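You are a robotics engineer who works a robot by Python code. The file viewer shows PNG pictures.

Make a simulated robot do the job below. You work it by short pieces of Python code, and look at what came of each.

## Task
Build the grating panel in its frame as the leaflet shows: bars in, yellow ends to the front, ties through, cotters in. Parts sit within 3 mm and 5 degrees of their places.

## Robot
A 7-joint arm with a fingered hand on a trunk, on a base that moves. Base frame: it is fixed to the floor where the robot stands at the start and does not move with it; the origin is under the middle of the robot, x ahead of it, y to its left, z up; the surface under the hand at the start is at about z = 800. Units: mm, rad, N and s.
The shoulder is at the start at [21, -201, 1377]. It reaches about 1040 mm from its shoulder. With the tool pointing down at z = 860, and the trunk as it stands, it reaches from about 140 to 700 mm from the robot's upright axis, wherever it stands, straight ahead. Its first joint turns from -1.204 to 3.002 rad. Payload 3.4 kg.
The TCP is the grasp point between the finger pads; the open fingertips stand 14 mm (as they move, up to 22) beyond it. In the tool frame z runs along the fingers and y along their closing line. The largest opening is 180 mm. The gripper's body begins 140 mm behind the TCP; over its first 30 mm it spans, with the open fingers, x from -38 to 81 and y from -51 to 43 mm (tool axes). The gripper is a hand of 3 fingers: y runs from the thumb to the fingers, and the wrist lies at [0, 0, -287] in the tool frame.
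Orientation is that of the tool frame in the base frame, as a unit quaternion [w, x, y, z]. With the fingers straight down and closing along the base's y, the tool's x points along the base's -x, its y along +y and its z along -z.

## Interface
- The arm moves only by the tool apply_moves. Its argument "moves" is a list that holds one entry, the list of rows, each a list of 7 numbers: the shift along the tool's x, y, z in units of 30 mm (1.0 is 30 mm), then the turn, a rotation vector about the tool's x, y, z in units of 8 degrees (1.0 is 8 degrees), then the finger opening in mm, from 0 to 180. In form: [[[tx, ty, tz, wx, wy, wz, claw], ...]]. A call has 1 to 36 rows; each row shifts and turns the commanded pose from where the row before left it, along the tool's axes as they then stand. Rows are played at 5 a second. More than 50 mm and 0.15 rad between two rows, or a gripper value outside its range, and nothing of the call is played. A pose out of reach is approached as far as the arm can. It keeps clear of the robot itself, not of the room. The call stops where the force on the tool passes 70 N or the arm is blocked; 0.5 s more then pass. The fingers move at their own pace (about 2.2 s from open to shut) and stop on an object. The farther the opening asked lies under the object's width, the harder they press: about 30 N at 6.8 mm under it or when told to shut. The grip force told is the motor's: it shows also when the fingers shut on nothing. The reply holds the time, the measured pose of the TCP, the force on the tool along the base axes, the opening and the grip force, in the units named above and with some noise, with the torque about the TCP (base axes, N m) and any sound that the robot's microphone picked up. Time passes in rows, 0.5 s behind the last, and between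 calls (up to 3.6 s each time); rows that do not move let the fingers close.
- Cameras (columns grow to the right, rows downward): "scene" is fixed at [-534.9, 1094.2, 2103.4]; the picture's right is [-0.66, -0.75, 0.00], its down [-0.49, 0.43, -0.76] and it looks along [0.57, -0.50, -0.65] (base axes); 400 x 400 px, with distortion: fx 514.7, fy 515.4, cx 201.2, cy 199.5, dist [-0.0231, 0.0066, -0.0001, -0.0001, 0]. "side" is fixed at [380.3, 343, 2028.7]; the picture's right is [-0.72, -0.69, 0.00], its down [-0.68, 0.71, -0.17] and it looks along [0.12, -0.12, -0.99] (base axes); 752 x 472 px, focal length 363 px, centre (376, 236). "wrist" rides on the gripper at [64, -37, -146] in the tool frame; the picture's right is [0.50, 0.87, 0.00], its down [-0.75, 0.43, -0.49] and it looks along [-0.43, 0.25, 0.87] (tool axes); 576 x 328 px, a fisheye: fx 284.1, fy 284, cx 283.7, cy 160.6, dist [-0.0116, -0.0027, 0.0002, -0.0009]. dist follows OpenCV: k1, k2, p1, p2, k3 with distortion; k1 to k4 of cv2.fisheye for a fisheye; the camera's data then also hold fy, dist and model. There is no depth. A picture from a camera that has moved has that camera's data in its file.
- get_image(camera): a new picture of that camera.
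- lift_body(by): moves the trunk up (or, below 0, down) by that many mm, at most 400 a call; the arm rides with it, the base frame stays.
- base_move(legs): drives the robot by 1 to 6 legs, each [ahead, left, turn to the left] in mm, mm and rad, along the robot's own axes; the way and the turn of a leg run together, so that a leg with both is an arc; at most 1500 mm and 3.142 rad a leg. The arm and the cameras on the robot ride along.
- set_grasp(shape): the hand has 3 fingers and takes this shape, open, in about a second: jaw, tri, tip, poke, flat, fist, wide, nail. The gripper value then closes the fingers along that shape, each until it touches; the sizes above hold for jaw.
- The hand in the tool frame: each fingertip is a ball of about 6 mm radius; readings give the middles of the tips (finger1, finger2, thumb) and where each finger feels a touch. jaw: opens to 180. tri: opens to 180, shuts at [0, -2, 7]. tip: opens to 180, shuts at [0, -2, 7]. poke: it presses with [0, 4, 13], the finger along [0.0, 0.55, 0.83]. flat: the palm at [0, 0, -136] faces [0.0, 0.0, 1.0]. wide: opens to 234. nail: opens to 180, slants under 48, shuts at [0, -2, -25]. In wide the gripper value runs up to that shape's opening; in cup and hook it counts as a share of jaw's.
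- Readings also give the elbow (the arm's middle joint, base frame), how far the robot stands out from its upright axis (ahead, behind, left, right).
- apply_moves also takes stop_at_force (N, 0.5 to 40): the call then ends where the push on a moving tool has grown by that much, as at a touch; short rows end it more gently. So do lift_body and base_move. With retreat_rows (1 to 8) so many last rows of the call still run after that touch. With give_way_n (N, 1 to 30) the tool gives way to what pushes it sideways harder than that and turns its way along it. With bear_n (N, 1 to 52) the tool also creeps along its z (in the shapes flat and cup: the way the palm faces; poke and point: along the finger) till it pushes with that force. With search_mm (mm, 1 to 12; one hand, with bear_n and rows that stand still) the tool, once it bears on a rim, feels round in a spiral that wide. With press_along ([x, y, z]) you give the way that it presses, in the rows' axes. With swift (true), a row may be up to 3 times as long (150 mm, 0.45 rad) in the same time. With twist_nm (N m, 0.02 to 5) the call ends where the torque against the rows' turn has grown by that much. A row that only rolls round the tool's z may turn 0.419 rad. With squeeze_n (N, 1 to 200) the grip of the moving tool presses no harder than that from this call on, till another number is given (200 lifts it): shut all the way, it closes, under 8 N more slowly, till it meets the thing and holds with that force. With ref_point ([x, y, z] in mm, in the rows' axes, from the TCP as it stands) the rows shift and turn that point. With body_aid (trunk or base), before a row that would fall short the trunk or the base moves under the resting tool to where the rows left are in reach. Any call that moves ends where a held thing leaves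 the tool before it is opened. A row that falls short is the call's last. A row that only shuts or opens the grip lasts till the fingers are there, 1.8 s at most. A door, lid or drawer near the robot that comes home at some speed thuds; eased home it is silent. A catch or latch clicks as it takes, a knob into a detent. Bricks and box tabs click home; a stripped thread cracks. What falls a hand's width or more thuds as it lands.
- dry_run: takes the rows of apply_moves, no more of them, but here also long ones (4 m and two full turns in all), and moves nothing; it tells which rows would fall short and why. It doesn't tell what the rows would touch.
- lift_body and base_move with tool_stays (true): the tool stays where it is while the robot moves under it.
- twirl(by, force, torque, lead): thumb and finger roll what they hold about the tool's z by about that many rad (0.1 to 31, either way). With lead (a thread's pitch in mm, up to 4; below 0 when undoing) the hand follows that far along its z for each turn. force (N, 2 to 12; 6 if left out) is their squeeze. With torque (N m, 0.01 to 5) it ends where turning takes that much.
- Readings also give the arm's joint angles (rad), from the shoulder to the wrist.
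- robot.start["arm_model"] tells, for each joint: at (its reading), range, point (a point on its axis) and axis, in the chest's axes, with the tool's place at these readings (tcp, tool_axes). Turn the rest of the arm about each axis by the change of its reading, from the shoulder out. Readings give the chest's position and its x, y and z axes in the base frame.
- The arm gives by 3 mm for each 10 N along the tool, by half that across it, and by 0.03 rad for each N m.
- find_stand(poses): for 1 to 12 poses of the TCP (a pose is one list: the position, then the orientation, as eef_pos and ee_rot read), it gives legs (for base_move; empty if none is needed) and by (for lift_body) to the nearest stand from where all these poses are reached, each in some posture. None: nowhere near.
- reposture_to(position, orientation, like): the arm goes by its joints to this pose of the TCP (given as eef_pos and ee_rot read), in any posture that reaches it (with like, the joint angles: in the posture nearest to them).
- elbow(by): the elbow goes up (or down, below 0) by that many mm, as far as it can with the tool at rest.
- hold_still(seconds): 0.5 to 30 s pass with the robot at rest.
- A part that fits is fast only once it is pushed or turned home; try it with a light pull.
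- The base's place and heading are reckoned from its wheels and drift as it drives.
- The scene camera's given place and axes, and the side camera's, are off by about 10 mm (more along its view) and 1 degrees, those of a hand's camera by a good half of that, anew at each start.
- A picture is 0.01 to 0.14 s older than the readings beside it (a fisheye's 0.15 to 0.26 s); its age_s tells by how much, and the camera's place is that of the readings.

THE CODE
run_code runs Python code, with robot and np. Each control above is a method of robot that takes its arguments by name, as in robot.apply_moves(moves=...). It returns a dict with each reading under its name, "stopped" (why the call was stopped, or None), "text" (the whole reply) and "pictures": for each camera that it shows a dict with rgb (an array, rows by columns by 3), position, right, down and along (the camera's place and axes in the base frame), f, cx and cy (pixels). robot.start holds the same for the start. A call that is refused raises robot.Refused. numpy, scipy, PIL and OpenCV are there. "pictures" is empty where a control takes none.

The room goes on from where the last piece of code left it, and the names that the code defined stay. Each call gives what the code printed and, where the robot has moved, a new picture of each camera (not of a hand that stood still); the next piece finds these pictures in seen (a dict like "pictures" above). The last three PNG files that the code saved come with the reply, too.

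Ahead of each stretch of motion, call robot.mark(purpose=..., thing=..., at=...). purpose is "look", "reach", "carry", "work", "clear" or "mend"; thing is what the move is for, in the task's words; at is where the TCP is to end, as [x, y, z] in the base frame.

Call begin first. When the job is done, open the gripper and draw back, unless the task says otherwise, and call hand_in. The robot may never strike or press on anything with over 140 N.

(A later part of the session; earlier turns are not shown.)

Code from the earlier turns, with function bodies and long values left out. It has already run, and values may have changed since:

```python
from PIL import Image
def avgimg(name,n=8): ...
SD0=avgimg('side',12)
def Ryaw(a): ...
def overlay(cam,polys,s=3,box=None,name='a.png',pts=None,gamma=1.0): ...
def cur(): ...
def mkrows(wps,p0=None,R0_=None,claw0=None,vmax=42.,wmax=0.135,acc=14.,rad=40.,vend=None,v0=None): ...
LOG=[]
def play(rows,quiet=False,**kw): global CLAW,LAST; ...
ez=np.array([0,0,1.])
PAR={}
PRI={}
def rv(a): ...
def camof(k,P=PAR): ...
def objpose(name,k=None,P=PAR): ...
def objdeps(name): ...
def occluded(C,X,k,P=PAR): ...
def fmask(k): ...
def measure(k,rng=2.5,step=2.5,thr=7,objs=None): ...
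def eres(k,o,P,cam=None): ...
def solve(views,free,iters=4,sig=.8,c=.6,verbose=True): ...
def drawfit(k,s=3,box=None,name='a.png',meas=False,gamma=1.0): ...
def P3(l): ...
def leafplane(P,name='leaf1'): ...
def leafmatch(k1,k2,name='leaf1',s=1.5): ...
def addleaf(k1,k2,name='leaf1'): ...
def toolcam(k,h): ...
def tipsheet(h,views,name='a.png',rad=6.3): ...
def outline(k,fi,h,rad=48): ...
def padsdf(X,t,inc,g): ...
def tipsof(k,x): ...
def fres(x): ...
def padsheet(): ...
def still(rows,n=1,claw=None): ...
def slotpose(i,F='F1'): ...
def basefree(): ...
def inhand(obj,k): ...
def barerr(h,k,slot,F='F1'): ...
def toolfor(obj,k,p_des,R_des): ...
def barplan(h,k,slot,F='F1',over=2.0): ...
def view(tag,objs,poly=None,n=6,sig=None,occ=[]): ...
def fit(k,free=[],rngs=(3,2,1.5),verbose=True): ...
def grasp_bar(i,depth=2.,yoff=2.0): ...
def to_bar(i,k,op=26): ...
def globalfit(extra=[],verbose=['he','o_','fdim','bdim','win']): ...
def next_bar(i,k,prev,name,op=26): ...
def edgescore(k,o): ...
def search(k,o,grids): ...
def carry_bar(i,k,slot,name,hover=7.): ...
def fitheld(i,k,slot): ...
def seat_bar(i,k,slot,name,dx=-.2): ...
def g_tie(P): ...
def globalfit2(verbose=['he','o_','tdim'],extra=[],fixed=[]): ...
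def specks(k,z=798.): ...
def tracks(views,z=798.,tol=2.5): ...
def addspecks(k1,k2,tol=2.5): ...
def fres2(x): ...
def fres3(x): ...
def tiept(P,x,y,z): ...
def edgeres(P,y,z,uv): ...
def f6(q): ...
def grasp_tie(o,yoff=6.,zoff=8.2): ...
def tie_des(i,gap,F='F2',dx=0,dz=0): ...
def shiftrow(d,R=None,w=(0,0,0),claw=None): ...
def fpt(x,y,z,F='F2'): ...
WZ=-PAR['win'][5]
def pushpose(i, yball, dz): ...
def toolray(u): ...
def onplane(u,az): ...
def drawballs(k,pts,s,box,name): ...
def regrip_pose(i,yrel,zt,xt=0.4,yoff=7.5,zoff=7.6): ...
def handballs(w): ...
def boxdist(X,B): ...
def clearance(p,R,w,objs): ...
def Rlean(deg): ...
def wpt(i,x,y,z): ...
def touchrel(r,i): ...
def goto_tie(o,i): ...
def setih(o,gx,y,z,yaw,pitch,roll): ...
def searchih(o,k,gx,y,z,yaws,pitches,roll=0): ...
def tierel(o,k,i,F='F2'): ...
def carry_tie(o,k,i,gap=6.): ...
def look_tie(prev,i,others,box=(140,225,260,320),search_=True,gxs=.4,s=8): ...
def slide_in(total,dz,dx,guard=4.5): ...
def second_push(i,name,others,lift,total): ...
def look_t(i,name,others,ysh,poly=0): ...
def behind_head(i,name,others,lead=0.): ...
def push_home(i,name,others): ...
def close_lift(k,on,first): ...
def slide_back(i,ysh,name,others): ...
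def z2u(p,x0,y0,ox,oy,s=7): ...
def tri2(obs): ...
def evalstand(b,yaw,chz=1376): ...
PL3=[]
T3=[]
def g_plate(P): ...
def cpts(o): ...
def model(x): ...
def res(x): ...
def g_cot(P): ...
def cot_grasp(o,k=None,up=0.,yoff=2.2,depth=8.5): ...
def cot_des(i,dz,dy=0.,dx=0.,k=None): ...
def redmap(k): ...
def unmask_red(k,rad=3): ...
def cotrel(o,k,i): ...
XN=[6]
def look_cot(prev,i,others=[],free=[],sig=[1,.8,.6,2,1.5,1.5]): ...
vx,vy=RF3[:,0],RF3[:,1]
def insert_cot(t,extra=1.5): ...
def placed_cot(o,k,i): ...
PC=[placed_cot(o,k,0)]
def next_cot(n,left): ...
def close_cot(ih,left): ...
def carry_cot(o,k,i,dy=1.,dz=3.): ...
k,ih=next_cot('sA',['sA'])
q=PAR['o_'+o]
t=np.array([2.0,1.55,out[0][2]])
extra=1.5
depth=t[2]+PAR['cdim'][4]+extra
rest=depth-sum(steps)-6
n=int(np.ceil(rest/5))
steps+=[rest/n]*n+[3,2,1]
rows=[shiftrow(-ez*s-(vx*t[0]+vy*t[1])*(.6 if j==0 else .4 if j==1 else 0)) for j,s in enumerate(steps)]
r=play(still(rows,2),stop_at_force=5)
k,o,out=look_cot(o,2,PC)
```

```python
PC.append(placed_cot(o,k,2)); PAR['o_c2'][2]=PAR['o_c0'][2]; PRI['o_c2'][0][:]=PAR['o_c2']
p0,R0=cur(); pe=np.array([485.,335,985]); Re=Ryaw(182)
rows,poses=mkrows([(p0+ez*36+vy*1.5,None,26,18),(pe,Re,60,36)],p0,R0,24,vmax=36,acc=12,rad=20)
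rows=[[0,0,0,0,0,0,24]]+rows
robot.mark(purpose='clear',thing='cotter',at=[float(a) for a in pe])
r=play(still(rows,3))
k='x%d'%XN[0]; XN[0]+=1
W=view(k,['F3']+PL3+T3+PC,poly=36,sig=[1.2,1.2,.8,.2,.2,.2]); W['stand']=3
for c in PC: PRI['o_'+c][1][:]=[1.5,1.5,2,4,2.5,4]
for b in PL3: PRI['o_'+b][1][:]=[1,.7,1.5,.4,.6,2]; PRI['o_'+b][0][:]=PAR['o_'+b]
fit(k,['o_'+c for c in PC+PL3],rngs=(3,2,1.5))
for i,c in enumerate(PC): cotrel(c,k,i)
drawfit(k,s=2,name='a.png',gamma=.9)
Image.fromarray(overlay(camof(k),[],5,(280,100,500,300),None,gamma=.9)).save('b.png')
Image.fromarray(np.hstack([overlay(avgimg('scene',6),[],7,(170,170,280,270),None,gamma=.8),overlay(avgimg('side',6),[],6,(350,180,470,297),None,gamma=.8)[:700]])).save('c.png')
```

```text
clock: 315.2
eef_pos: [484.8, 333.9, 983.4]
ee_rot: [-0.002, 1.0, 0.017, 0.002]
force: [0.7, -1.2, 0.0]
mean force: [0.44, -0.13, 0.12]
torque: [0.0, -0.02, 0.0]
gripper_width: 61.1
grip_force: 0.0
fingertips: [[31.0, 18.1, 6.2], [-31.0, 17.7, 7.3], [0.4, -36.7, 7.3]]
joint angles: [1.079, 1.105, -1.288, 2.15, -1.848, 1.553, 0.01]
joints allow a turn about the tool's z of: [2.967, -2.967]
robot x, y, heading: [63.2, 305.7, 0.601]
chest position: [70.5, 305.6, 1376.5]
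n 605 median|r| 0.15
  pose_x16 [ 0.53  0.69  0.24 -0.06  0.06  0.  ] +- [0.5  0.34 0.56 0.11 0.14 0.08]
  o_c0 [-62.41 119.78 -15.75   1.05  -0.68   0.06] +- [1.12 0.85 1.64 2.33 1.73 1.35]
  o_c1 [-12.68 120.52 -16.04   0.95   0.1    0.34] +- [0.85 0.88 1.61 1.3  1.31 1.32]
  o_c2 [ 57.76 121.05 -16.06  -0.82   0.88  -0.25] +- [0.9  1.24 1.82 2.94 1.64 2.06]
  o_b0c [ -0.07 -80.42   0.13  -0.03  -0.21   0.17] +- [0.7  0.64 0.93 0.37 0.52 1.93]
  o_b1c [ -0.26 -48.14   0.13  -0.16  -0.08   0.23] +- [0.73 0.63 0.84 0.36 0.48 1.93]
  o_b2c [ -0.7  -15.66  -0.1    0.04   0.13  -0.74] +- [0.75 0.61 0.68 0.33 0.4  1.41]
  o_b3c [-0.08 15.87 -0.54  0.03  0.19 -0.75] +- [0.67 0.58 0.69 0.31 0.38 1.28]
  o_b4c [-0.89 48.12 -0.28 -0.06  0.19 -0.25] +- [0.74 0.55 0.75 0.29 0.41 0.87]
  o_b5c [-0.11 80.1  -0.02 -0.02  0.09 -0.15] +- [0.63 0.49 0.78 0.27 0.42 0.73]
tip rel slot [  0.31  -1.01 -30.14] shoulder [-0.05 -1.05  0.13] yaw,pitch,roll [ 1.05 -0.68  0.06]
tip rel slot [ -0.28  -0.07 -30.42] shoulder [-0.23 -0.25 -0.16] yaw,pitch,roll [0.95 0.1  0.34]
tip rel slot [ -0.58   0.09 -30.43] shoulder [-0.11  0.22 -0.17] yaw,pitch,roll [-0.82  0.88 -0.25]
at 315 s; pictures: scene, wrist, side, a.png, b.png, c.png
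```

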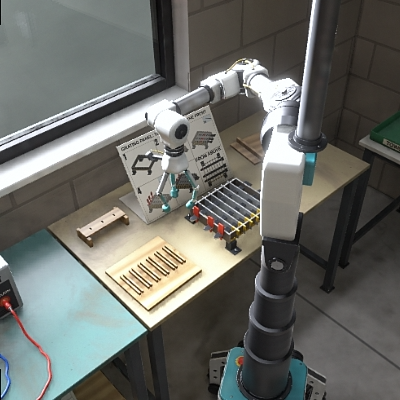

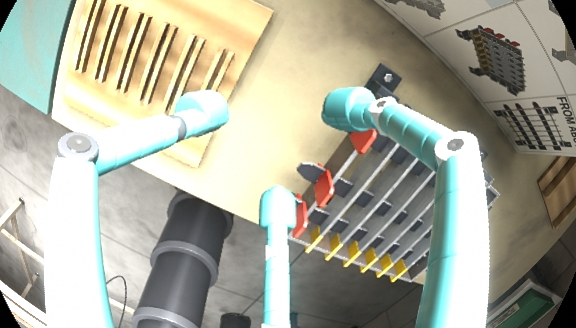

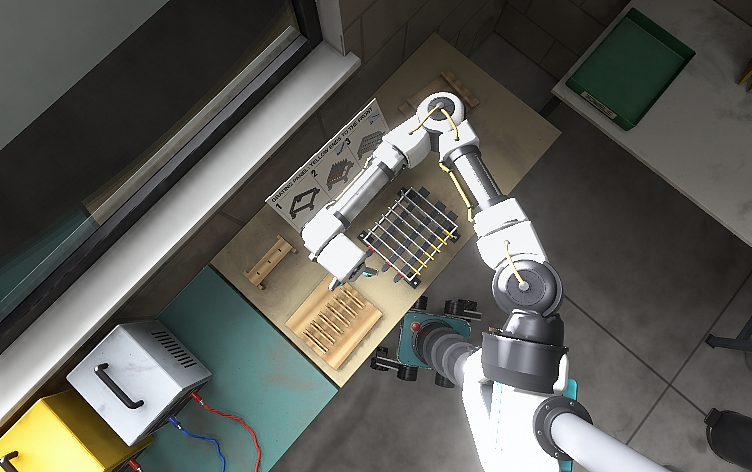

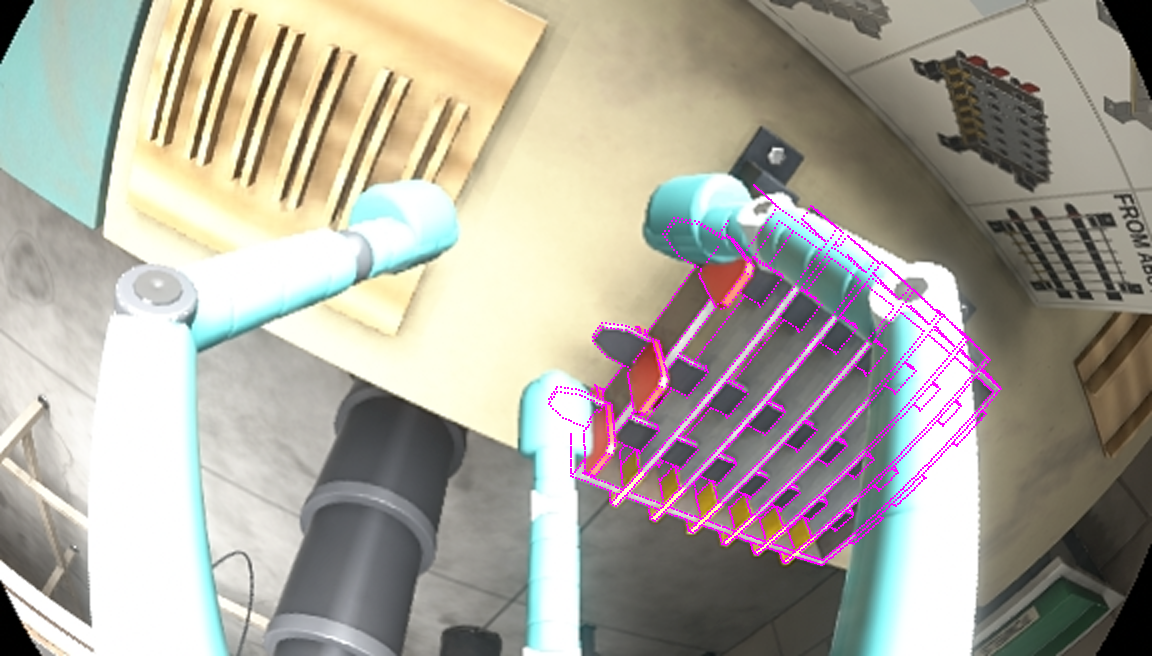

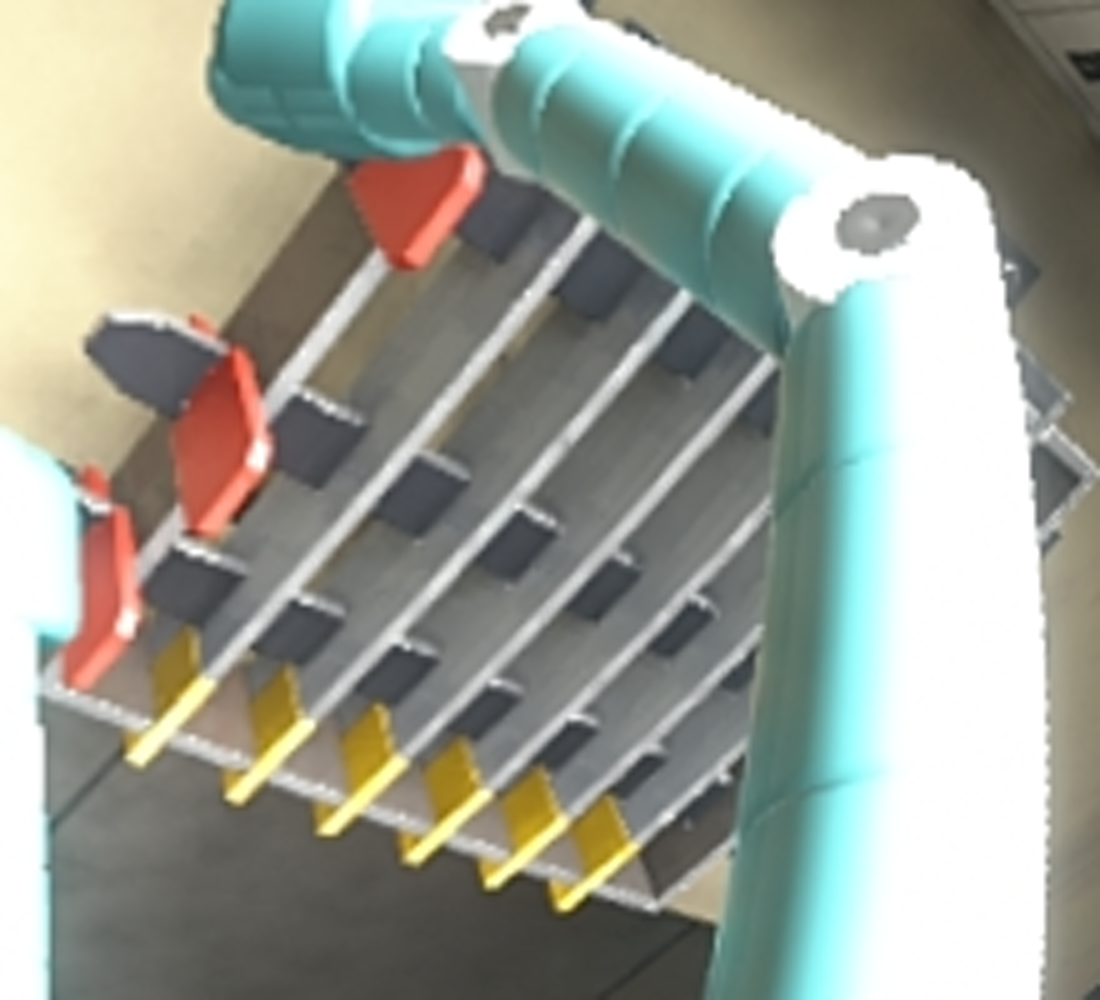

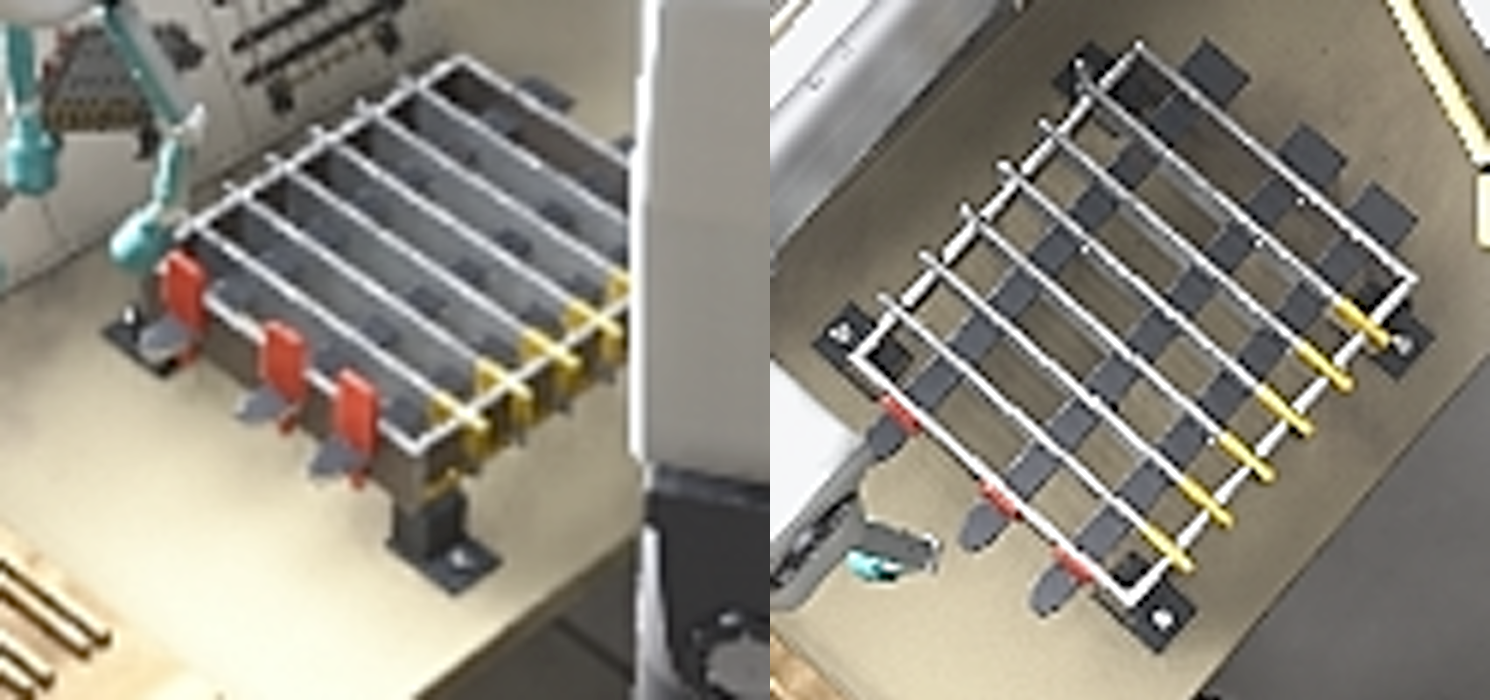

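```python
sd=avgimg('side',6); a=SD0['rgb'] if isinstance(SD0,dict) else SD0
box=(200,20,580,400)
A=overlay(dict(sd,rgb=a),[],2,box,None); B=overlay(sd,[],2,box,None)
Image.fromarray(np.hstack([A,B])).save('a.png')
print([l.get('sound') for l in LOG if l.get('sound')], max(np.linalg.norm(l['force']) for l in LOG))
print([ln for l in LOG for ln in l['text'].split('\n') if any(w in ln.lower() for w in('thud','sound','click','crack','bump'))])
```

```text
[] 10.379306335203717
[]
at 315 s; pictures: a.png
```

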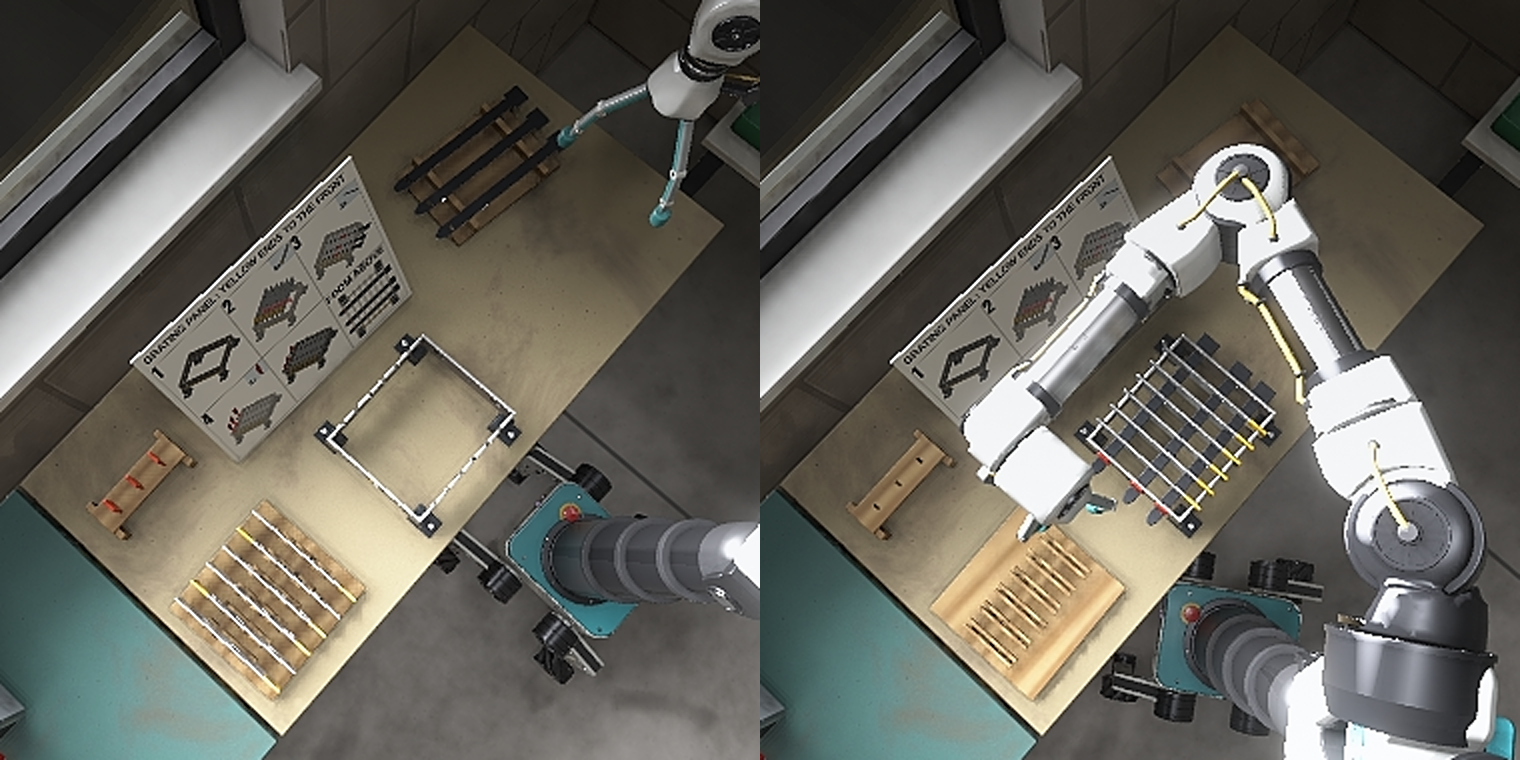

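Request:
hand_in()

```text
Handed in.
```

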